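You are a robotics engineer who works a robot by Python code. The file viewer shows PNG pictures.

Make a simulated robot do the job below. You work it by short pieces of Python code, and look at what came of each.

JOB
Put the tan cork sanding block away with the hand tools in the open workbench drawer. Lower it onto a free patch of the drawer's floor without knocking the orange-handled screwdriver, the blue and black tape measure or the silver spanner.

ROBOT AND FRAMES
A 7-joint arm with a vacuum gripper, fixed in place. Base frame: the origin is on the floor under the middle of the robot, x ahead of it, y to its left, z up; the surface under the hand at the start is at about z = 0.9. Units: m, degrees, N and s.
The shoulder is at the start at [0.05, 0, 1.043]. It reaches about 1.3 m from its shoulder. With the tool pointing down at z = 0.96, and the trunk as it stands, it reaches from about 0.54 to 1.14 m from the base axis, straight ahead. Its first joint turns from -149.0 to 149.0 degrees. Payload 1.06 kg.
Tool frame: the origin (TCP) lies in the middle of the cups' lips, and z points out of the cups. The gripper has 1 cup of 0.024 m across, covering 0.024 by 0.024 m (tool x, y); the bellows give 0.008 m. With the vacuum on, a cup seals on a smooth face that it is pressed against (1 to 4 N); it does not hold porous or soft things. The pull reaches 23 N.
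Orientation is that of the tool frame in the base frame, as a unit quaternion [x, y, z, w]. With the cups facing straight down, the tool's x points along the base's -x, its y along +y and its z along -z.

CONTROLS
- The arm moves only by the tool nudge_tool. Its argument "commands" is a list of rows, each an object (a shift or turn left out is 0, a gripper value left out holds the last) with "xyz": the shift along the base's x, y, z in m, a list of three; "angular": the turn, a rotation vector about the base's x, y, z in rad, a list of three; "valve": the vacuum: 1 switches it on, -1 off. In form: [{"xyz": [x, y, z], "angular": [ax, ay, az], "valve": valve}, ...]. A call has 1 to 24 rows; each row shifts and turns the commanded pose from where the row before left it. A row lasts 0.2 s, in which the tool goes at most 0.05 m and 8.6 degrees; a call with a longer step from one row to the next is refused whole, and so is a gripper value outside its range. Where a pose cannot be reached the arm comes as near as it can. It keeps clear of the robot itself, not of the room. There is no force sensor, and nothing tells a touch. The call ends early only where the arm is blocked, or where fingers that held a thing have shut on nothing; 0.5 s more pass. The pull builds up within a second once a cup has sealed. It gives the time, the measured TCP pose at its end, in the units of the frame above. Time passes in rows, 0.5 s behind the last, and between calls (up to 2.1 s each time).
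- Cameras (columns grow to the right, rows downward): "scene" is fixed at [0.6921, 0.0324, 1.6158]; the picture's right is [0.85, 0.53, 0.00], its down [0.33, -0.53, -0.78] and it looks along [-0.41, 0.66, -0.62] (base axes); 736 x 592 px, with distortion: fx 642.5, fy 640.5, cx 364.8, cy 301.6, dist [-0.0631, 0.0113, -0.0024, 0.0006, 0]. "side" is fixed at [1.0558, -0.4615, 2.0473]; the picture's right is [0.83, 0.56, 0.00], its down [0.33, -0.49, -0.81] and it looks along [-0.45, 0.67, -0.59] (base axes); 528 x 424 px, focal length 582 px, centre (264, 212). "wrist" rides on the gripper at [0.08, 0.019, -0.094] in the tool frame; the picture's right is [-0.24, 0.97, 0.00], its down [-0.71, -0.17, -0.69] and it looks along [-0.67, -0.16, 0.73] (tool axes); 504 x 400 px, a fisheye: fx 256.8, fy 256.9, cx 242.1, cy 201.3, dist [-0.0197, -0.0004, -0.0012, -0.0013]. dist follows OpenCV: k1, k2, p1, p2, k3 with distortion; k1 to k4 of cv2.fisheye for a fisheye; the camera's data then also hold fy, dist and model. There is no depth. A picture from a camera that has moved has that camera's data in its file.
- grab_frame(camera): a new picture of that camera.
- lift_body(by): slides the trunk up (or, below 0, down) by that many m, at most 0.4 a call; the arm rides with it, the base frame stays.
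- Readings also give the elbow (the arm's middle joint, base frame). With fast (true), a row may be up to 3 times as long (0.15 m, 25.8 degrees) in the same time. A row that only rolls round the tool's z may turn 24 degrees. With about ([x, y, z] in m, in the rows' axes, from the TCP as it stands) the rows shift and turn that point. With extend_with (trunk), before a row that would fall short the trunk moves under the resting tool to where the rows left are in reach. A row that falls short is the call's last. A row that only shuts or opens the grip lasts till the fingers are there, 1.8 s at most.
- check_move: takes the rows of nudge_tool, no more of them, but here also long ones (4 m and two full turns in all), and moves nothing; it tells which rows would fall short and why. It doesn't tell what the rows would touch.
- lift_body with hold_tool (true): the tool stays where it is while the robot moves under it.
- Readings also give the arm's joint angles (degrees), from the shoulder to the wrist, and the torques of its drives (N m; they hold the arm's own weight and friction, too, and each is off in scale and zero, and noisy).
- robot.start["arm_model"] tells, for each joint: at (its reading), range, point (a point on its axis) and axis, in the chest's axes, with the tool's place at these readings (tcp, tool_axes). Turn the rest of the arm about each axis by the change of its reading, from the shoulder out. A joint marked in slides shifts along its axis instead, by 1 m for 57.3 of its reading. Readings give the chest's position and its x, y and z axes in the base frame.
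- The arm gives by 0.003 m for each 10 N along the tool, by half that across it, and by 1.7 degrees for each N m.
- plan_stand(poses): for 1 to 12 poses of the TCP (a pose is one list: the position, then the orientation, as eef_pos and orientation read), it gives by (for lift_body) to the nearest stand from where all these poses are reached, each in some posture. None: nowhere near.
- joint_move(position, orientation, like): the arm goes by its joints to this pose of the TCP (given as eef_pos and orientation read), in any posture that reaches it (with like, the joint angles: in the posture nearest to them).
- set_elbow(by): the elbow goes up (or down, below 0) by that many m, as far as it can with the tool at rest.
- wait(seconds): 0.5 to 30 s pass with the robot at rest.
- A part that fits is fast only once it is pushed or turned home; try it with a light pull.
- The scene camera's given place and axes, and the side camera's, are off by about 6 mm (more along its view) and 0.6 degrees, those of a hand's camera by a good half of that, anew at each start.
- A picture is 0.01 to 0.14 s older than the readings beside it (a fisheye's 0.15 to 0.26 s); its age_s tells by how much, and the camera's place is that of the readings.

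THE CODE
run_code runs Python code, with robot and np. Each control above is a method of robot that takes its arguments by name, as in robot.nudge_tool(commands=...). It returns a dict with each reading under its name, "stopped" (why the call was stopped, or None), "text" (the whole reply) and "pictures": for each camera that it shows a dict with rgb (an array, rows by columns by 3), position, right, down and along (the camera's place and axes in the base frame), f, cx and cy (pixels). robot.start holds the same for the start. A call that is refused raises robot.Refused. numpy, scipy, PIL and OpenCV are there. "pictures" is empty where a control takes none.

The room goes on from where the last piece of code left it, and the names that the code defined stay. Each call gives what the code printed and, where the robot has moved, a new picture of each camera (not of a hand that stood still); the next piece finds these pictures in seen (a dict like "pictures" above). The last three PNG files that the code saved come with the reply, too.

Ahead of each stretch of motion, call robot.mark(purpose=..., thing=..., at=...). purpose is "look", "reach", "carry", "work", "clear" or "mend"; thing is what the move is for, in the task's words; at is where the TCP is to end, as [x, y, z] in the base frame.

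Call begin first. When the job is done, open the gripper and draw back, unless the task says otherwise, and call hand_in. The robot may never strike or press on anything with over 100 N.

Request:
begin()

```text
The code runs in /workdir/runs/start0.
t: 0.0
eef_pos: [-0.4187, 0.8418, 1.1639]
orientation: [0.0, 1.0, 0.0, -0.001]
joint angles: [-119.0, 108.1, 13.9, 16.6, 0.0, -108.1, 119.0]
joint torques: [-2.13, 19.85, 9.28, 9.58, 0.01, 0.27, 0.18]
elbow: [-0.3705, 0.7598, 1.3256]
trunk travel left (down, up): [-0.538, 0.172]
chest position: [0.0004, 0.0005, 1.0439]
chest axes: [[1.0, -0.0002, 0.0001], [0.0002, 1.0, -0.0002], [-0.0001, 0.0002, 1.0]]
at 0 s; pictures: scene, wrist, side
```

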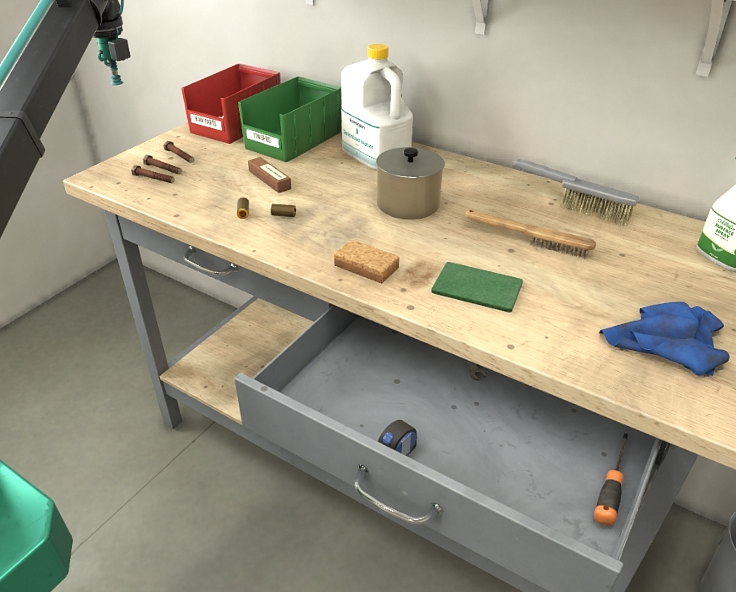

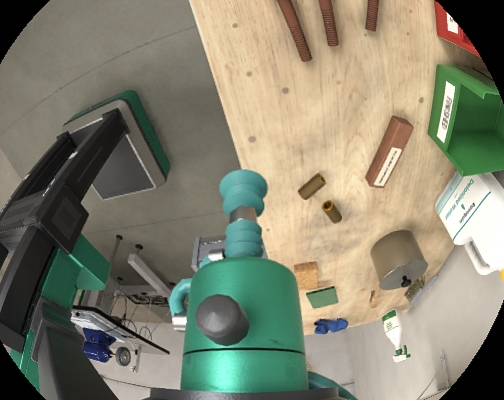

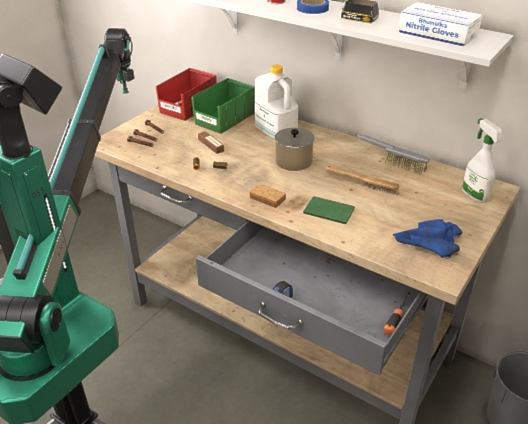

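```python
import cv2, numpy as np
from PIL import Image
s=robot.start
print(s.keys())
print(s['arm_model'])
for k,p in s['pictures'].items():
    print(k,{a:b for a,b in p.items() if a!='rgb'})
def crop(p,box,sc,name):
    im=Image.fromarray(p['rgb']).crop(box)
    im=im.resize((int(im.width*sc),int(im.height*sc)),Image.BICUBIC); im.save(name)
P=s['pictures']
crop(P['scene'],(220,220,700,592),2.5,'a.png')
crop(P['side'],(180,160,470,390),4,'b.png')
crop(P['wrist'],(150,200,400,360),4,'c.png')
```

```text
dict_keys(['stopped', 'text', 't', 'eef_pos', 'orientation', 'joint angles', 'joint torques', 'elbow', 'trunk travel left (down, up)', 'chest position', 'chest axes', 'pictures', 'arm_model'])
{'at': [-119.04, 108.05, 13.85, 16.64, 0.0, -108.05, 119.05], 'range': [[-147.0, 147.0], [38.0, 138.0], [0.0, 18.0], [0.0, 18.0], [-164.0, 164.0], [-115.0, 115.0], [-172.0, 172.0]], 'point': [[0.0501, -0.0002, -0.1299], [0.0501, -0.0002, 0.0001], [-0.2276, 0.5, 0.1867], [-0.3708, 0.7581, 0.283], [-0.3708, 0.7581, 0.283], [-0.417, 0.8412, 0.314], [-0.417, 0.8412, 0.249]], 'axis': [[-0.0001, 0.0002, -1.0], [0.8743, 0.4853, 0.0], [-0.4614, 0.8312, 0.3101], [-0.4614, 0.8312, 0.3101], [-0.4614, 0.8312, 0.3101], [0.8743, 0.4853, 0.0001], [-0.0001, 0.0002, -1.0]], 'slides': [False, False, True, True, False, False, False], 'tcp': [-0.417, 0.8413, 0.121], 'tool_axes': [[-1.0, 0.0002, 0.0001], [0.0002, 1.0, 0.0002], [-0.0001, 0.0002, -1.0]]}
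scene {'position': array([0.6921, 0.0324, 1.6158]), 'right': array([0.849 , 0.5284, 0.    ]), 'down': array([ 0.3289, -0.5284, -0.7827]), 'along': array([-0.4136,  0.6645, -0.6224]), 'f': 642.5, 'cx': 364.8, 'cy': 301.6, 'fy': 640.5, 'dist': array([-0.0631,  0.0113, -0.0024,  0.0006,  0.    ]), 'model': 'radial', 'age_s': 0.024}
wrist {'position': array([-0.4979,  0.8606,  1.2575]), 'right': array([ 0.2374,  0.9715, -0.0012]), 'down': array([ 0.7068, -0.1719,  0.6862]), 'along': array([ 0.6664, -0.1638, -0.7274]), 'f': 256.8, 'cx': 242.1, 'cy': 201.3, 'fy': 256.9, 'dist': array([-0.0197, -0.0004, -0.0012, -0.0013]), 'model': 'fisheye', 'age_s': 0.167}
side {'position': array([ 1.0558, -0.4615,  2.0473]), 'right': array([0.8266, 0.5628, 0.    ]), 'down': array([ 0.3322, -0.4879, -0.8072]), 'along': array([-0.4543,  0.6672, -0.5902]), 'f': 582.5, 'cx': 264.0, 'cy': 212.0, 'age_s': 0.025}
at 0 s; pictures: a.png, b.png, c.png
```

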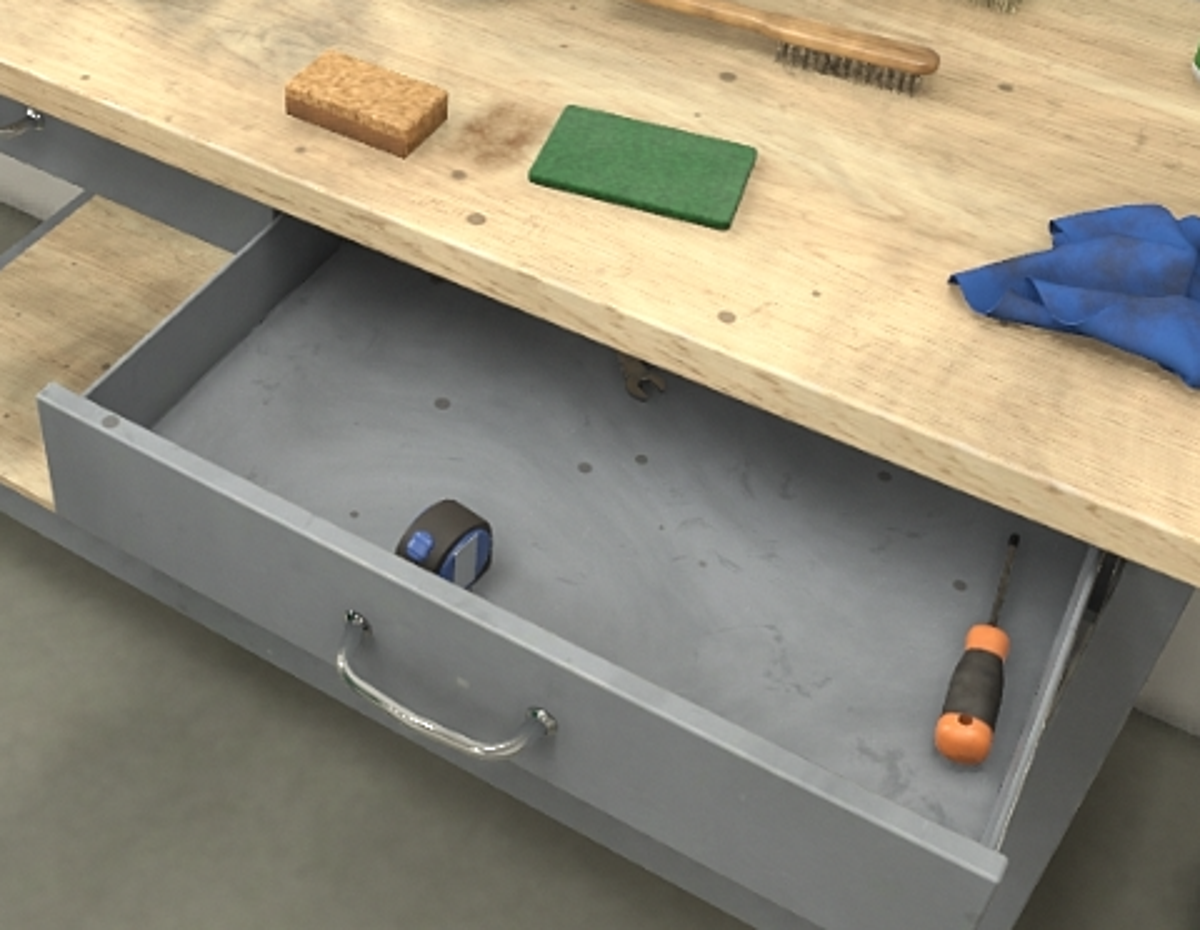

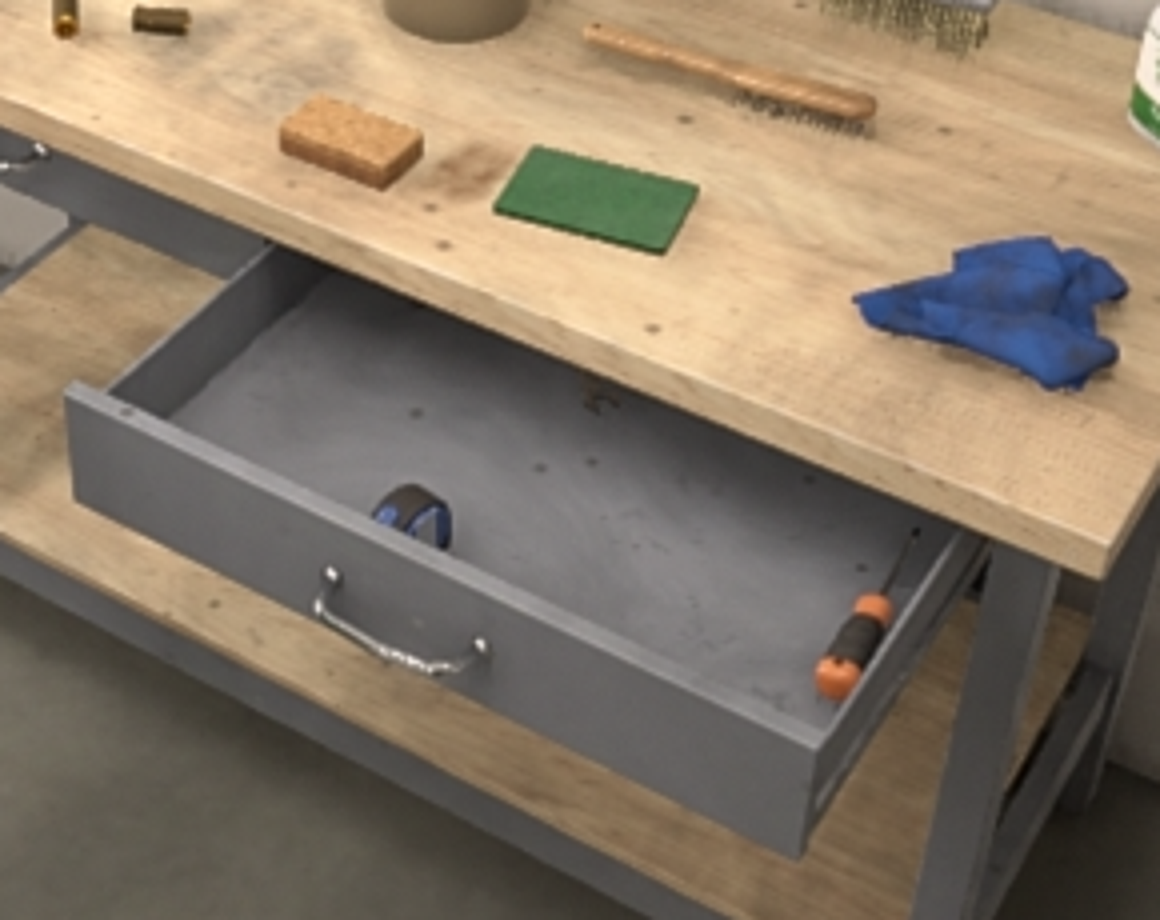

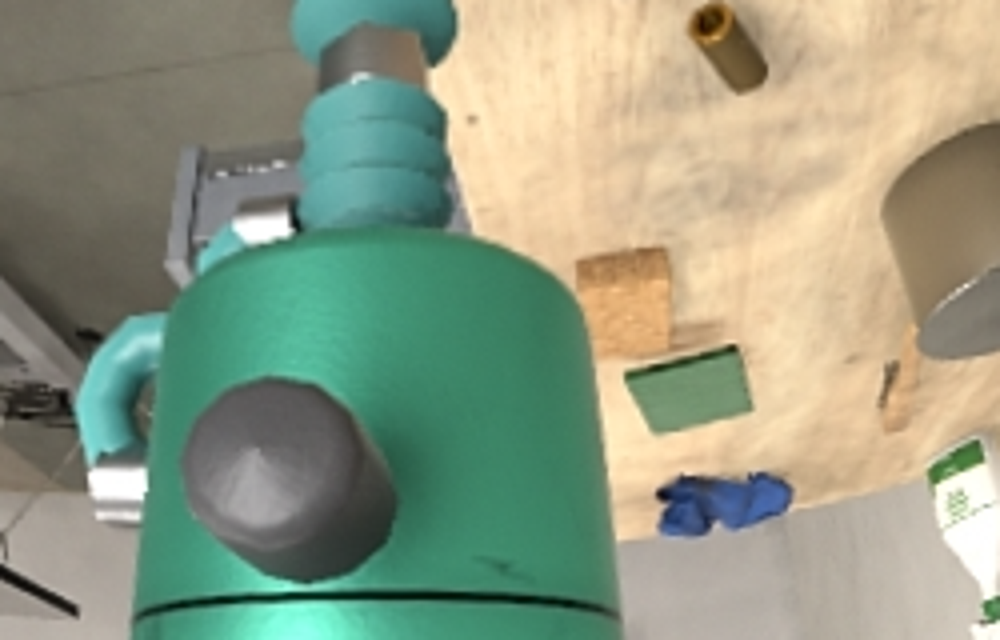

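```python
def KD(p):
    K=np.array([[p['f'],0,p['cx']],[0,p.get('fy',p['f']),p['cy']],[0,0,1.]])
    return K,np.array(p.get('dist',np.zeros(5)),float)
def Rm(p): return np.stack([p['right'],p['down'],p['along']],1)
def ray(p,uv):
    K,D=KD(p); a=np.array(uv,float).reshape(1,1,2)
    if p.get('model')=='fisheye': n=cv2.fisheye.undistortPoints(a,K,D).ravel()
    else: n=cv2.undistortPoints(a,K,D).ravel()
    d=Rm(p)@np.array([n[0],n[1],1]); return np.array(p['position']),d/np.linalg.norm(d)
def proj(p,X):
    K,D=KD(p); X=np.atleast_2d(np.array(X,float)); c=(X-p['position'])@Rm(p)
    if p.get('model')=='fisheye': u,_=cv2.fisheye.projectPoints(c.reshape(-1,1,3),np.zeros(3),np.zeros(3),K,D)
    else: u,_=cv2.projectPoints(c,np.zeros(3),np.zeros(3),K,D)
    return u.reshape(-1,2)
def onz(p,uv,z):
    o,d=ray(p,uv); return o+d*(z-o[2])/d[2]
def tri(obs):
    A=np.zeros((3,3));b=np.zeros(3);rs=[]
    for p,uv in obs:
        o,d=ray(p,uv);M=np.eye(3)-np.outer(d,d);A+=M;b+=M@o;rs.append((o,M))
    X=np.linalg.solve(A,b);return X,[round(float(np.linalg.norm(M@(X-o))),4) for o,M in rs]
np.set_printoptions(precision=4,suppress=True)
def cropg(p,box,sc,name,step=10):
    im=Image.fromarray(p['rgb']).crop(box)
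    im=np.array(im.resize((int(im.width*sc),int(im.height*sc)),Image.BICUBIC))
    for u in range((box[0]//step+1)*step,box[2],step):
        x=int((u-box[0]+.5)*sc); cv2.line(im,(x,0),(x,8),(255,0,0),1); cv2.putText(im,str(u),(x-14,22),0,.45,(255,0,0),1)
    for v in range((box[1]//step+1)*step,box[3],step):
        y=int((v-box[1]+.5)*sc); cv2.line(im,(0,y),(8,y),(255,0,0),1); cv2.putText(im,str(v),(10,y+4),0,.45,(255,0,0),1)
    Image.fromarray(im).save(name)
cropg(P['scene'],(320,225,420,295),10,'a.png')
cropg(P['side'],(240,175,300,215),16,'b.png')
cropg(P['wrist'],(280,250,350,320),12,'c.png')
```

```text
at 0 s; pictures: a.png, b.png, c.png
```

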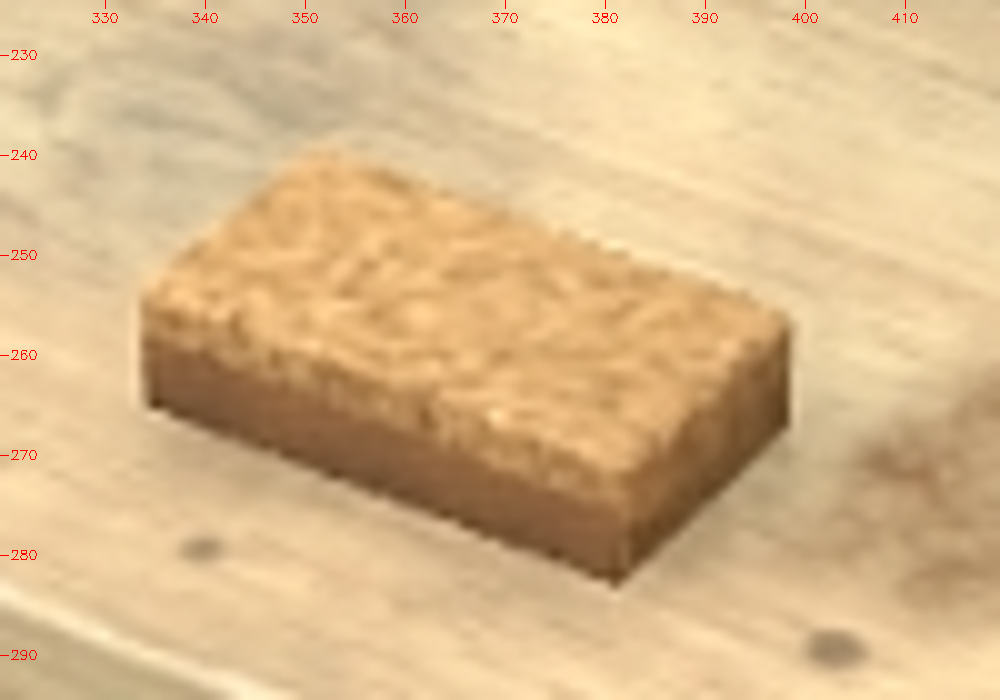

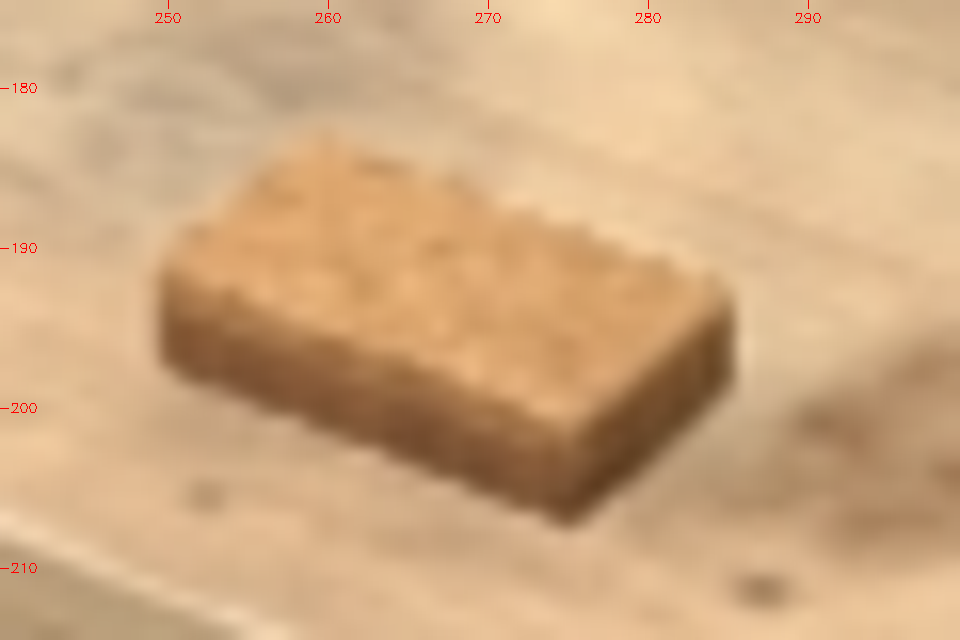

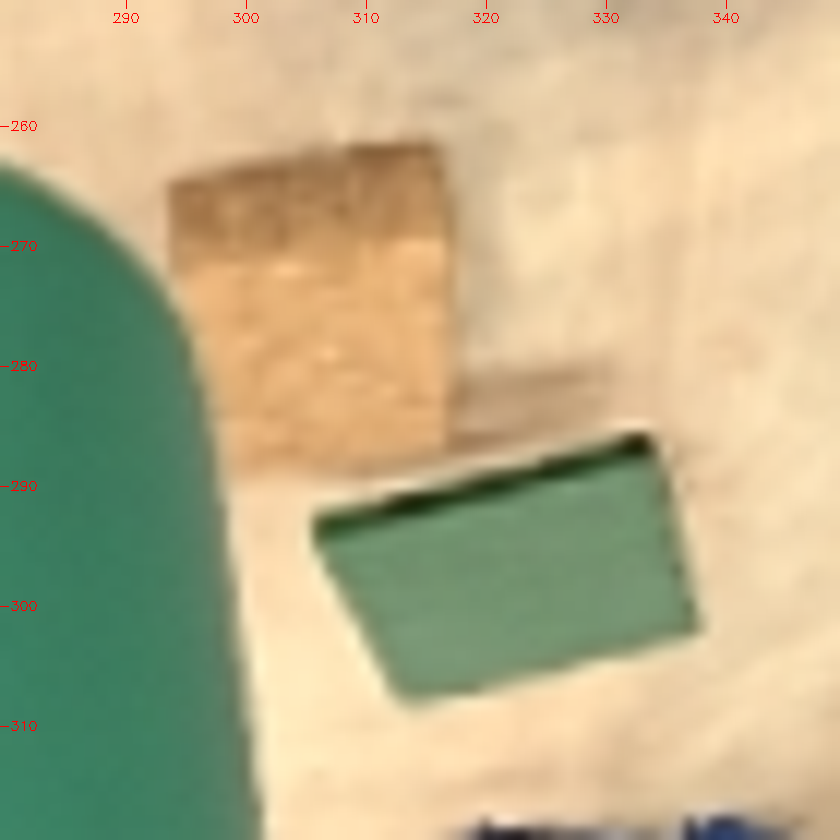

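```python
S,D_,W=P['scene'],P['side'],P['wrist']
obs={
'top near-left':[(S,(333.8,253.5)),(D_,(249.5,190.8)),(W,(293.6,271.8))],
'top far-left':[(S,(352,238.8)),(D_,(259.5,182.5)),(W,(317,269))],
'top far-right':[(S,(398.8,256)),(D_,(285.4,192.3)),(W,(316.8,286.8))],
'top near-right':[(S,(381.8,272)),(D_,(275.2,201.2))],
'bot near-left':[(S,(334.3,265)),(D_,(249.6,197.3)),(W,(293.5,264.7))],
'bot near-right':[(S,(381.5,283.3)),(D_,(275.2,207.5))],
}
for k,o in obs.items(): print(k,*tri(o))
for k,uv in dict(bnl=(334.3,265),bnr=(381.5,283.3),bfr=(398.6,267)).items(): print(k,onz(S,uv,0.9))
for k,uv in dict(bnl=(249.6,197.3),bnr=(275.2,207.5),bfr=(285.4,198.3)).items(): print(k,onz(D_,uv,0.9))
def sa(x,y): return (220+x/2.5-.5,220+y/2.5-.5)
def sb(x,y): return (180+x/4-.5,160+y/4-.5)
pr={'spot1':((442,404),(416,412)),'spot2':((585,468),(540,468)),'spot3':((641,460),(591,462)),'spot4':((884,477),(808,479)),'spot5':((959,585),(861,567)),
'front TL':((38,397),(66,391)),'front TR':((1000,878),(815,750)),'benchspot':((727,317),(653,328)),'benchspot2':((477,219),(443,245)),'sd tip':((1014,539),(916,531)),'sd end':((963,738),(838,677)),'hl':((357,620),(332,575)),'hr':((542,720),(481,648))}
for k,(a,b) in pr.items(): print(k,*tri([(S,sa(*a)),(D_,sb(*b))]))
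crop(S,(0,0,368,296),3,'a.png'); crop(W,(0,0,504,400),2.4,'b.png'); crop(D_,(0,0,264,424),2.5,'c.png')
```

```text
top near-left [0.0941 0.8636 0.925 ] [0.0096, 0.0122, 0.0127]
top far-left [0.0961 0.9241 0.9266] [0.0101, 0.0124, 0.0112]
top far-right [0.2035 0.923  0.9261] [0.01, 0.0133, 0.0108]
top near-right [0.3605 0.6096 1.1425] [0.0062, 0.0062]
bot near-left [0.0954 0.8637 0.8999] [0.0092, 0.0111, 0.0096]
bot near-right [0.3658 0.601  1.1305] [0.0052, 0.0052]
bnl [0.1064 0.8621 0.9   ]
bnr [0.2138 0.8595 0.9   ]
bfr [0.215  0.9218 0.9   ]
bnl [0.0831 0.8786 0.9   ]
bnr [0.1894 0.878  0.9   ]
bfr [0.1886 0.9432 0.9   ]
spot1 [0.3625 0.6575 0.8977] [0.0017, 0.0017]
spot2 [0.448  0.6962 0.8542] [0.0036, 0.0036]
spot3 [0.4736 0.7283 0.8479] [0.0047, 0.0047]
spot4 [0.6098 0.8251 0.8231] [0.0077, 0.0077]
spot5 [0.6785 0.7715 0.8123] [0.0076, 0.0076]
front TL [0.1474 0.5192 0.9098] [0.005, 0.005]
front TR [0.7475 0.5228 0.8992] [0.0036, 0.0036]
benchspot [0.5049 0.7476 0.9766] [0.0066, 0.0066]
benchspot2 [0.3794 0.6589 1.0566] [0.0045, 0.0045]
sd tip [0.6984 0.826  0.8149] [0.0084, 0.0084]
sd end [0.7126 0.6516 0.825 ] [0.0069, 0.0069]
hl [0.3956 0.5013 0.8768] [0.0004, 0.0004]
hr [0.5132 0.5047 0.8695] [0.0023, 0.0023]
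at 0 s; pictures: a.png, b.png, c.png
```

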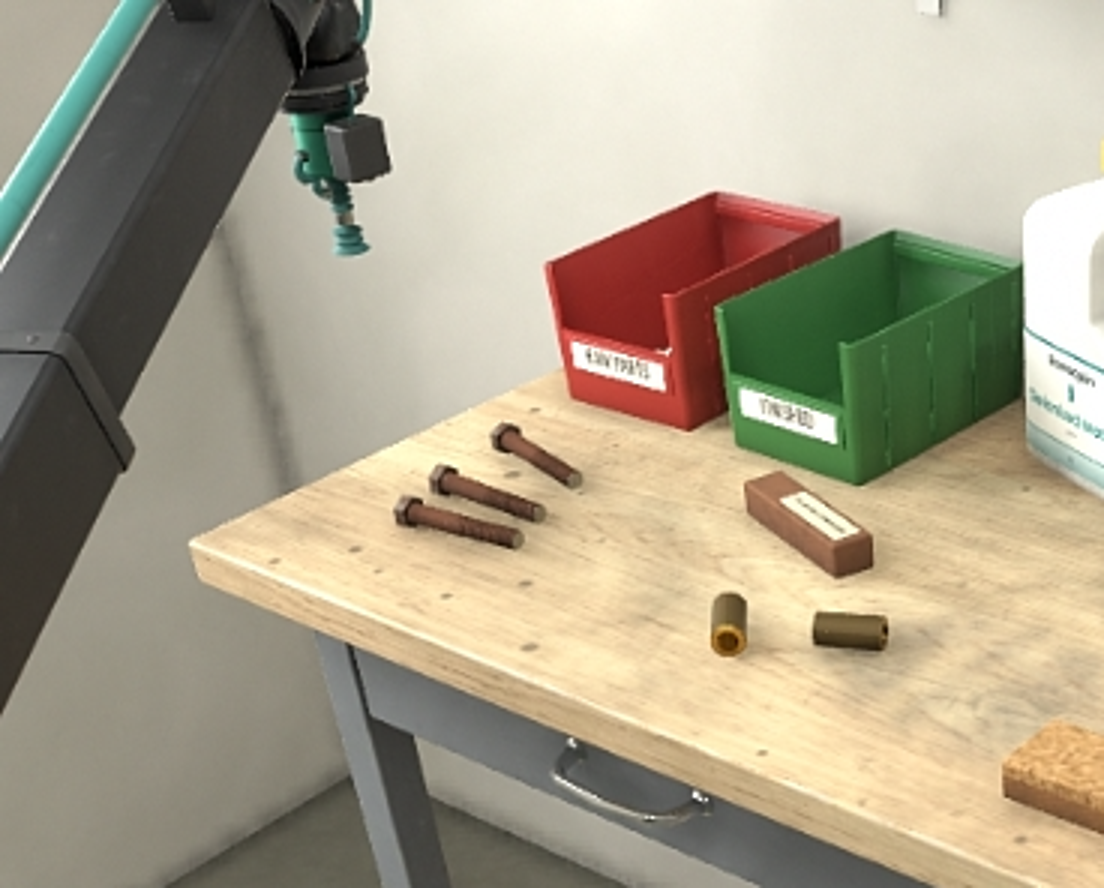

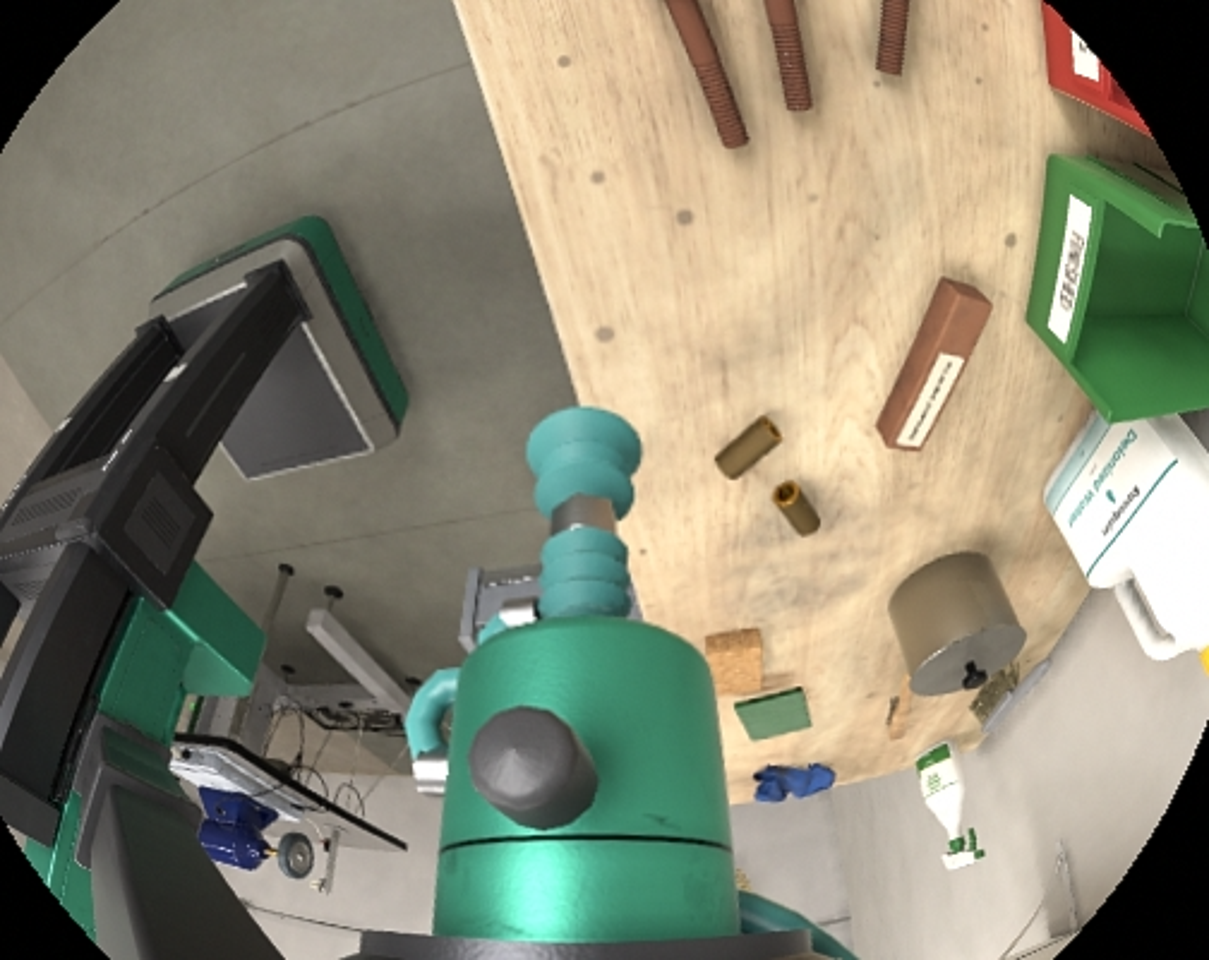

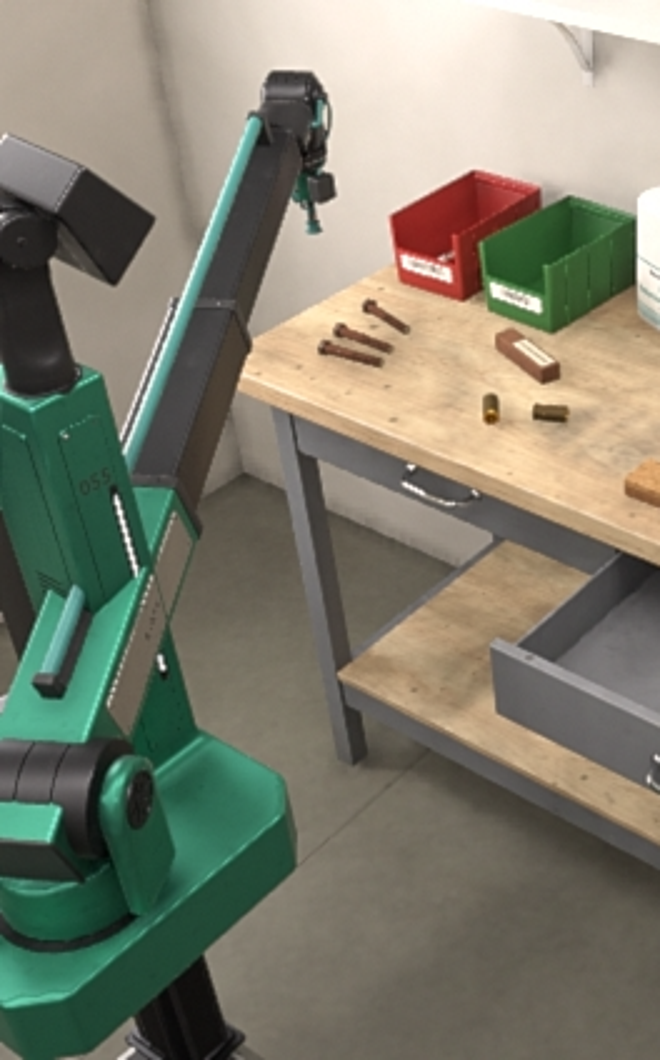

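```python
from scipy.optimize import least_squares
from scipy.spatial.transform import Rotation as Rot
def blob(p,uv,r=4):
    g=p['rgb'].astype(float).mean(2); u,v=uv
    for _ in range(3):
        x0,y0=int(round(u)),int(round(v)); a=g[y0-r:y0+r+1,x0-r:x0+r+1]
        bg=np.median(np.r_[a[0],a[-1],a[:,0],a[:,-1]]); w=np.clip(bg-a-0.35*(bg-a.min()),0,None)
        yy,xx=np.mgrid[y0-r:y0+r+1,x0-r:x0+r+1]; u,v=(w*xx).sum()/w.sum(),(w*yy).sum()/w.sum()
    return (round(u,2),round(v,2))
w_=lambda x,y:(x/2.4-.5,y/2.4-.5); s3=lambda x,y:(x/3-.5,y/3-.5); d25=lambda x,y:(x/2.5-.5,y/2.5-.5)
cams={'S':S,'D':D_,'W0':W}
pts={}  # name -> (plane, {cam:uv})
for i,(a,b) in enumerate([((564,61),(354,549)),((598,177),(446,596)),((684,217),(525,583)),((604,334),(528,647)),((642,551),(762,752))]):
    pts['b%d'%i]=('bench',{'W0':blob(W,w_(*a),5),'S':blob(S,s3(*b))})
pts['b3'][1]['D']=blob(D_,d25(393,416),3); pts['b4'][1]['D']=blob(D_,d25(510,473),3)
for k in ['benchspot','benchspot2']: pts[k]=('bench',{'S':blob(S,sa(*pr[k][0]),6),'D':blob(D_,sb(*pr[k][1]))})
pts['benchspot3']=('bench',{'S':blob(S,(403,289.4),5),'D':blob(D_,(287,211.4),3)})
pts['benchspot4']=('bench',{'S':blob(S,(339.6,279.4),4),'D':blob(D_,(252.3,205.5),2)})
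for k in ['spot1','spot2','spot3','spot4','spot5']: pts[k]=('floor',{'S':blob(S,sa(*pr[k][0]),5),'D':blob(D_,sb(*pr[k][1]),3)})
nm={id(S):'S',id(D_):'D',id(W):'W0'}
for k,o in obs.items(): pts[k]=('top' if 'top' in k else 'bench',{nm[id(p)]:uv for p,uv in o})
pts['knob']=(None,{'S':(410.5,151.5),'W0':w_(973,682),'D':(294.5,129.5)})
pts['bush']=(None,{'S':s3(729,641),'D':d25(490,418),'W0':w_(727,467)})
for k in ['front TL','front TR']: pts[k]=('front',{'S':sa(*pr[k][0]),'D':sb(*pr[k][1])})
for k,v in pts.items(): print(k,v)
print(proj(S,s['eef_pos']),proj(D_,s['eef_pos']),proj(W,s['eef_pos']))
cropg(S,(95,50,145,100),16,'a.png');cropg(D_,(105,65,145,105),20,'b.png');cropg(W,(205,155,285,235),10,'c.png')
```

```text
b0 ('bench', {'W0': (np.float64(234.82), np.float64(25.13)), 'S': (np.float64(117.84), np.float64(182.68))})
b1 ('bench', {'W0': (np.float64(248.83), np.float64(73.4)), 'S': (np.float64(148.38), np.float64(198.14))})
b2 ('bench', {'W0': (np.float64(285.01), np.float64(90.1)), 'S': (np.float64(174.63), np.float64(194.15))})
b3 ('bench', {'W0': (np.float64(251.82), np.float64(138.76)), 'S': (np.float64(176.11), np.float64(215.35)), 'D': (np.float64(156.94), np.float64(167.47))})
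b4 ('bench', {'W0': (np.float64(267.33), np.float64(229.43)), 'S': (np.float64(253.64), np.float64(250.51)), 'D': (np.float64(199.12), np.float64(195.5))})
benchspot ('bench', {'S': (np.float64(510.21), np.float64(346.45)), 'D': (np.float64(342.74), np.float64(241.7))})
benchspot2 ('bench', {'S': (np.float64(410.16), np.float64(307.21)), 'D': (np.float64(290.45), np.float64(220.86))})
benchspot3 ('bench', {'S': (np.float64(402.95), np.float64(289.44)), 'D': (np.float64(287.14), np.float64(211.42))})
benchspot4 ('bench', {'S': (np.float64(339.72), np.float64(279.47)), 'D': (np.float64(252.52), np.float64(205.49))})
spot1 ('floor', {'S': (np.float64(396.5), np.float64(380.98)), 'D': (np.float64(283.75), np.float64(262.8))})
spot2 ('floor', {'S': (np.float64(453.47), np.float64(406.71)), 'D': (np.float64(314.7), np.float64(276.57))})
spot3 ('floor', {'S': (np.float64(476.14), np.float64(403.16)), 'D': (np.float64(328.44), np.float64(273.53))})
spot4 ('floor', {'S': (np.float64(573.7), np.float64(409.55)), 'D': (np.float64(381.96), np.float64(278.02))})
spot5 ('floor', {'S': (np.float64(603.69), np.float64(453.57)), 'D': (np.float64(395.29), np.float64(301.2))})
top near-left ('top', {'S': (333.8, 253.5), 'D': (249.5, 190.8), 'W0': (293.6, 271.8)})
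top far-left ('top', {'S': (352, 238.8), 'D': (259.5, 182.5), 'W0': (317, 269)})
top far-right ('top', {'S': (398.8, 256), 'D': (285.4, 192.3), 'W0': (316.8, 286.8)})
top near-right ('top', {'S': (381.8, 272), 'D': (275.2, 201.2)})
bot near-left ('bench', {'S': (334.3, 265), 'D': (249.6, 197.3), 'W0': (293.5, 264.7)})
bot near-right ('bench', {'S': (381.5, 283.3), 'D': (275.2, 207.5)})
knob (None, {'S': (410.5, 151.5), 'W0': (404.9166666666667, 283.6666666666667), 'D': (294.5, 129.5)})
bush (None, {'S': (242.5, 213.16666666666666), 'D': (195.5, 166.7), 'W0': (302.4166666666667, 194.08333333333334)})
front TL ('front', {'S': (234.7, 378.3), 'D': (196.0, 257.25)})
front TR ('front', {'S': (619.5, 570.7), 'D': (383.25, 347.0)})
[[109.967   84.5259]] [[126.8202  95.3681]] [[243.4464 190.9051]]
at 0 s; pictures: a.png, b.png, c.png
```

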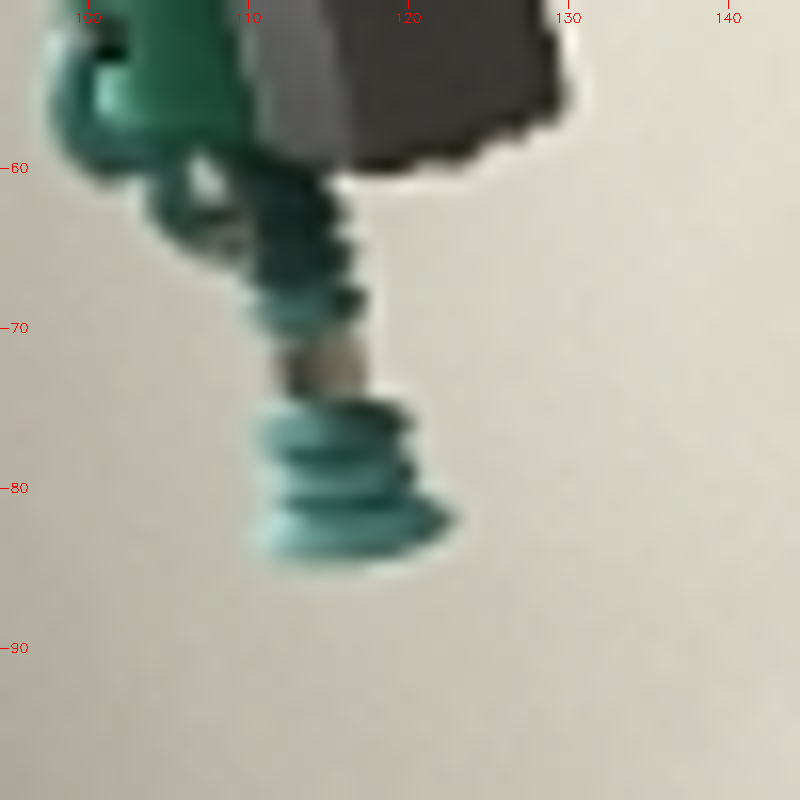

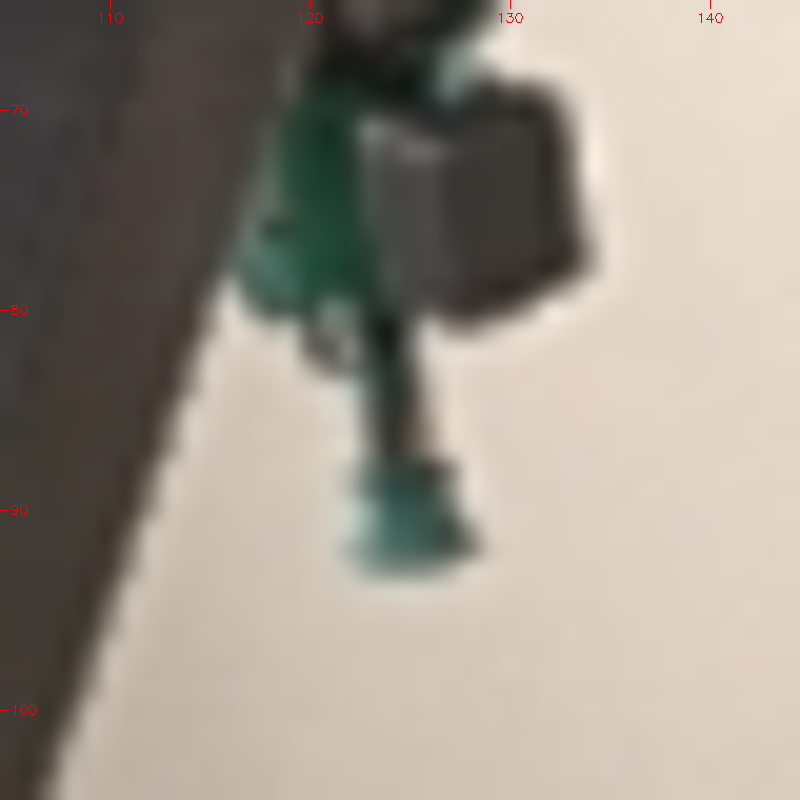

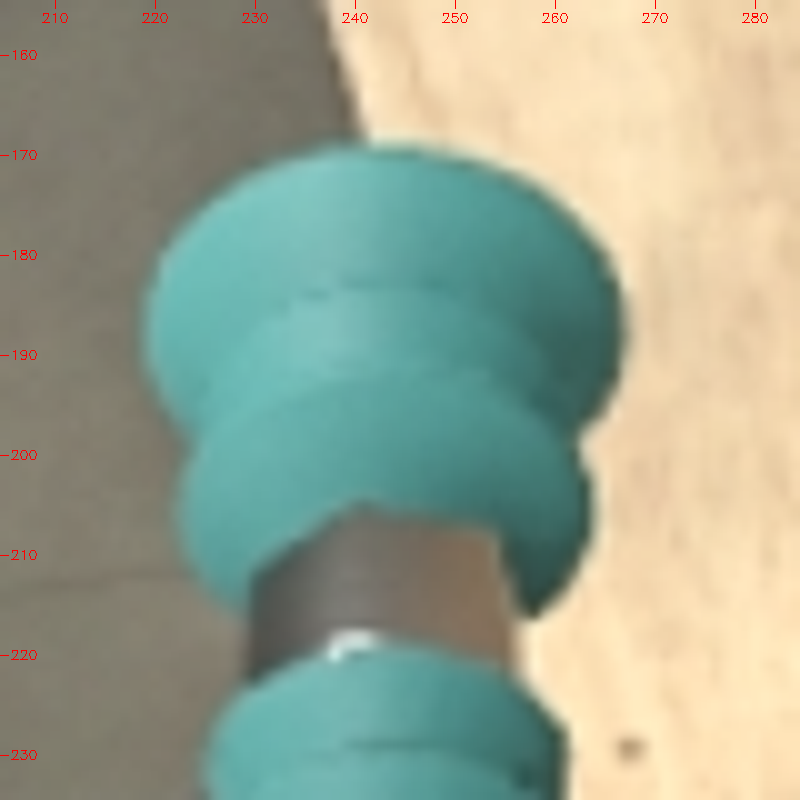

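```python
known=[('S',s['eef_pos'],(116.6,82.8)),('D',s['eef_pos'],(125,92)),('W0',s['eef_pos'],(242.9,189.2))]
toolR={'W0':Rot.from_quat(s['orientation']).as_matrix()}
def adj(name,x):
    p=dict(cams[name]); i={'S':0,'D':6,'W':12}[name[0]]
    t,r=x[i:i+3],x[i+3:i+6]
    if name[0]=='W': t=toolR[name]@t; r=toolR[name]@r
    R=Rot.from_rotvec(r).as_matrix()
    p['position']=p['position']+t
    for k in('right','down','along'): p[k]=R@p[k]
    return p
planes0={'bench':0.9,'top':0.926,'floor':0.74,'front':0.85}
def BA(verbose=True):
    pl=list(planes0); x0=[0]*18+[planes0[k] for k in pl]; idx={}
    for k,(pn,o) in pts.items():
        idx[k]=len(x0)
        if pn: c=list(o)[0]; x0+=list(onz(cams[c],o[c],planes0[pn])[:2])
        else: x0+=list(tri([(cams[c],uv) for c,uv in o.items()])[0])
    def X(x,k):
        pn=pts[k][0];i=idx[k]
        return np.r_[x[i:i+2],x[18+pl.index(pn)]] if pn else x[i:i+3]
    def res(x):
        C={c:adj(c,x) for c in cams}
        r=list(x[0:3]/.005)+list(x[3:6]/.007)+list(x[6:9]/.005)+list(x[9:12]/.007)+list(x[12:15]/.003)+list(x[15:18]/.004)+[(x[18]-.9)/.01]
        for k,(pn,o) in pts.items():
            for c,uv in o.items(): r+=list((proj(C[c],X(x,k))[0]-uv)/.5)
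        for c,Xk,uv in known: r+=list((proj(C[c],Xk)[0]-uv)/.6)
        return np.array(r)
    f=least_squares(res,np.array(x0,float),loss='soft_l1',x_scale='jac'); x=f.x
    sd=np.sqrt(np.diag(np.linalg.inv(f.jac.T@f.jac)))
    C={c:adj(c,x) for c in cams}
    print('cam',x[:18].reshape(3,6)); print({k:(round(x[18+i],4),round(sd[18+i],4)) for i,k in enumerate(pl)})
    if verbose:
        for k,(pn,o) in pts.items(): print(k,X(x,k),{c:np.round(proj(C[c],X(x,k))[0]-uv,1).tolist() for c,uv in o.items()})
        for c,Xk,uv in known: print(c,proj(C[c],Xk)[0]-uv)
    return x,C,{k:X(x,k) for k in pts}
pts['spot3'][1]['D']=sb(591,462); pts['spot4'][1]['D']=sb(808,479); pts['spot4'][1]['S']=sa(884,477)
xx,C,XP=BA()
Sc=C['S']
for k,uv,z in [('edge1',sa(275,197),.9),('edge2',sa(1199,545),.9),('edge0',s3(192,545),.9),('tape top',sa(450,515),XP['spot1'][2]+.065),('spanner',sa(645,395),XP['spot1'][2]),('sd end',sa(963,750),XP['spot1'][2]+.01),('floorL1',sa(152,428),XP['spot1'][2]),('floorL2',sa(343,243),XP['spot1'][2]),('front inner L',sa(55,383),XP['front TL'][2]),('front inner R',sa(1007,858),XP['front TL'][2])]:
    print(k,onz(Sc,uv,z))
```

```text
cam [[-0.0038 -0.0062 -0.0015  0.0056 -0.0044  0.0066]
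 [ 0.0004  0.0019  0.0008 -0.0118  0.0017 -0.0059]
 [ 0.0076  0.0017 -0.0098 -0.0001 -0.0026 -0.003 ]]
{'bench': (np.float64(0.8974), np.float64(0.0015)), 'top': (np.float64(0.9239), np.float64(0.002)), 'floor': (np.float64(0.7507), np.float64(0.0077)), 'front': (np.float64(0.8612), np.float64(0.0081))}
b0 [-0.4845  0.8468  0.8974] {'W0': [-0.2, -0.3], 'S': [6.9, 7.2]}
b1 [-0.408   0.8488  0.8974] {'W0': [0.1, 0.1], 'S': [-0.3, 0.0]}
b2 [-0.3712  0.8955  0.8974] {'W0': [-0.0, 0.1], 'S': [-0.1, -0.2]}
b3 [-0.2982  0.8286  0.8974] {'W0': [0.0, 0.0], 'S': [0.0, -0.0], 'D': [-0.2, 0.0]}
b4 [-0.067   0.8138  0.8974] {'W0': [-0.2, 0.1], 'S': [-0.2, -0.0], 'D': [4.1, -6.7]}
benchspot [0.476  0.8235 0.8974] {'S': [-0.0, -0.0], 'D': [0.0, 0.0]}
benchspot2 [0.2851 0.8248 0.8974] {'S': [-0.0, 0.0], 'D': [0.0, -0.0]}
benchspot3 [0.2484 0.8632 0.8974] {'S': [-0.0, 0.1], 'D': [0.0, -0.2]}
benchspot4 [0.1332 0.8262 0.8974] {'S': [0.1, 0.0], 'D': [-0.3, -0.0]}
spot1 [0.2891 0.7806 0.7507] {'S': [0.1, -0.0], 'D': [-0.1, 0.0]}
spot2 [0.4084 0.7795 0.7507] {'S': [0.1, 0.0], 'D': [-0.1, -0.0]}
spot3 [0.4392 0.8091 0.7507] {'S': [-0.1, 0.1], 'D': [0.1, -0.1]}
spot4 [0.595  0.8869 0.7507] {'S': [-0.1, -0.0], 'D': [0.1, 0.1]}
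spot5 [0.6712 0.8192 0.7507] {'S': [0.1, -0.1], 'D': [-0.2, 0.2]}
top near-left [0.0971 0.8595 0.9239] {'S': [-0.1, 0.1], 'D': [-0.5, 0.1], 'W0': [0.8, 0.9]}
top far-left [0.0982 0.9215 0.9239] {'S': [-0.1, 0.2], 'D': [-0.0, 0.0], 'W0': [0.2, 0.0]}
top far-right [0.2056 0.9203 0.9239] {'S': [-0.0, -0.1], 'D': [0.1, 0.1], 'W0': [-0.1, -0.1]}
top near-right [0.2053 0.8577 0.9239] {'S': [-0.1, -0.1], 'D': [0.2, 0.1]}
bot near-left [0.0979 0.8599 0.8974] {'S': [0.2, -0.0], 'D': [-0.2, 0.0], 'W0': [-0.1, -0.2]}
bot near-right [0.205  0.8584 0.8974] {'S': [-0.1, -0.1], 'D': [0.2, 0.2]}
knob [0.0999 1.146  1.0237] {'S': [-0.0, -0.2], 'W0': [0.1, 0.0], 'D': [-0.0, 1.3]}
bush [-0.1675  0.8986  0.9096] {'S': [-0.1, -0.0], 'D': [0.5, -0.1], 'W0': [-0.1, -0.1]}
front TL [0.1136 0.5457 0.8612] {'S': [0.2, -0.1], 'D': [-0.6, 0.3]}
front TR [0.7449 0.5436 0.8612] {'S': [-0.1, 0.2], 'D': [0.3, -0.8]}
S [-0.1579 -0.1871]
D [-0.0728 -0.1967]
W0 [ 0.0227 -0.0474]
edge1 [0.1516 0.7656 0.9   ]
edge2 [0.7848 0.7839 0.9   ]
edge0 [-0.6397  0.7942  0.9   ]
tape top [0.3737 0.639  0.8157]
spanner [0.4137 0.8709 0.7507]
sd end [0.7096 0.6852 0.7607]
floorL1 [0.1212 0.6428 0.7507]
floorL2 [0.1234 0.8993 0.7507]
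front inner L [0.1142 0.5614 0.8612]
front inner R [0.745  0.5568 0.8612]
at 0 s; pictures: none, as the robot has not moved
```

```python
del pts['b0']; del pts['b4'][1]['D']
xx,C,XP=BA()
Sc=C['S']
ctr=np.mean([XP[k] for k in XP if k.startswith('top')],0); print('block',ctr)
zf=XP['spot1'][2]; zb=XP['b1'][2]
def overlay(p,box,sc,name,polys):
    im=np.array(Image.fromarray(p['rgb']).crop(box).resize((int((box[2]-box[0])*sc),int((box[3]-box[1])*sc)),Image.BICUBIC))
    for pl in polys:
        pl=np.array(pl,float); q=np.concatenate([np.linspace(a,b,12) for a,b in zip(pl[:-1],pl[1:])])
        u=(proj(p,q)-box[:2]+.5)*sc; cv2.polylines(im,[np.round(u).astype(np.int32)],False,(255,0,0),1,cv2.LINE_AA)
    Image.fromarray(im).save(name)
def rect(c,z,a=.054,b=.031): return [(c[0]+i*a,c[1]+j*b,z) for i,j in[(-1,-1),(1,-1),(1,1),(-1,1),(-1,-1)]]
overlay(Sc,(220,220,700,592),2.5,'a.png',[rect(ctr,ctr[2]),rect((.235,.675),zf),[(-.1,.79,zb),(.8,.79,zb)]])
print(onz(Sc,(320,284),zb),onz(Sc,(343,294),zb),onz(C['W0'],(238.5,161),zb))
print(robot.check_move(commands=[{'xyz':list(np.array([ctr[0],ctr[1],1.0])-s['eef_pos'])},{'xyz':[0,0,-.08]},{'xyz':[0,0,.06]},{'xyz':[.085,-.215,0]},{'xyz':[0,0,-.21]}])['text'])
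```

```text
cam [[-0.0029 -0.0054 -0.0026  0.0049 -0.0027  0.0067]
 [ 0.0004  0.0018  0.001  -0.0124  0.002  -0.0062]
 [ 0.0058  0.0013 -0.007   0.0003 -0.0055 -0.0024]]
{'bench': (np.float64(0.8981), np.float64(0.0017)), 'top': (np.float64(0.9242), np.float64(0.0022)), 'floor': (np.float64(0.7487), np.float64(0.0078)), 'front': (np.float64(0.8596), np.float64(0.0082))}
b1 [-0.4063  0.8482  0.8981] {'W0': [0.0, -0.1], 'S': [0.1, 0.2]}
b2 [-0.3696  0.8945  0.8981] {'W0': [-0.1, -0.0], 'S': [0.1, -0.0]}
b3 [-0.2972  0.828   0.8981] {'W0': [-0.1, -0.1], 'S': [0.2, 0.0], 'D': [0.0, -0.1]}
b4 [-0.0664  0.8136  0.8981] {'W0': [-0.1, 0.1], 'S': [-0.0, -0.2]}
benchspot [0.4762 0.8216 0.8981] {'S': [0.0, -0.0], 'D': [-0.0, 0.0]}
benchspot2 [0.2856 0.8232 0.8981] {'S': [-0.0, 0.0], 'D': [0.0, -0.0]}
benchspot3 [0.2491 0.8615 0.8981] {'S': [-0.0, 0.1], 'D': [0.0, -0.2]}
benchspot4 [0.1339 0.8248 0.8981] {'S': [0.1, 0.0], 'D': [-0.2, -0.0]}
spot1 [0.2879 0.7817 0.7487] {'S': [0.0, -0.0], 'D': [-0.1, 0.0]}
spot2 [0.4074 0.7804 0.7487] {'S': [0.1, 0.0], 'D': [-0.1, -0.0]}
spot3 [0.4383 0.8101 0.7487] {'S': [-0.1, 0.1], 'D': [0.1, -0.1]}
spot4 [0.5943 0.8876 0.7487] {'S': [-0.1, -0.0], 'D': [0.1, 0.1]}
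spot5 [0.6706 0.8198 0.7487] {'S': [0.1, -0.1], 'D': [-0.2, 0.2]}
top near-left [0.0977 0.8585 0.9242] {'S': [-0.1, 0.1], 'D': [-0.5, 0.1], 'W0': [0.7, 0.9]}
top far-left [0.0987 0.9203 0.9242] {'S': [-0.1, 0.2], 'D': [0.0, -0.0], 'W0': [0.2, 0.0]}
top far-right [0.2061 0.919  0.9242] {'S': [-0.0, -0.1], 'D': [0.2, 0.0], 'W0': [-0.2, -0.2]}
top near-right [0.2058 0.8566 0.9242] {'S': [-0.1, -0.1], 'D': [0.2, 0.1]}
bot near-left [0.0985 0.8587 0.8981] {'S': [0.2, -0.1], 'D': [-0.2, -0.1], 'W0': [-0.2, -0.1]}
bot near-right [0.2056 0.8569 0.8981] {'S': [-0.1, -0.1], 'D': [0.2, 0.1]}
knob [0.1007 1.1444 1.0237] {'S': [-0.0, -0.2], 'W0': [0.1, 0.1], 'D': [-0.0, 1.4]}
bush [-0.1668  0.8976  0.9101] {'S': [-0.1, 0.0], 'D': [0.6, -0.2], 'W0': [-0.1, -0.1]}
front TL [0.1123 0.5467 0.8596] {'S': [0.2, -0.1], 'D': [-0.5, 0.2]}
front TR [0.7445 0.544  0.8596] {'S': [-0.1, 0.2], 'D': [0.3, -0.8]}
S [-0.3195 -0.052 ]
D [-0.0177 -0.272 ]
W0 [ 0.0477 -0.0292]
block [0.1521 0.8886 0.9242]
[0.1108 0.7932 0.8981] [0.1637 0.7909 0.8981] [-0.2589  0.7962  0.8981]
every row is in reach
at 0 s; pictures: scene, wrist, side, a.png
```

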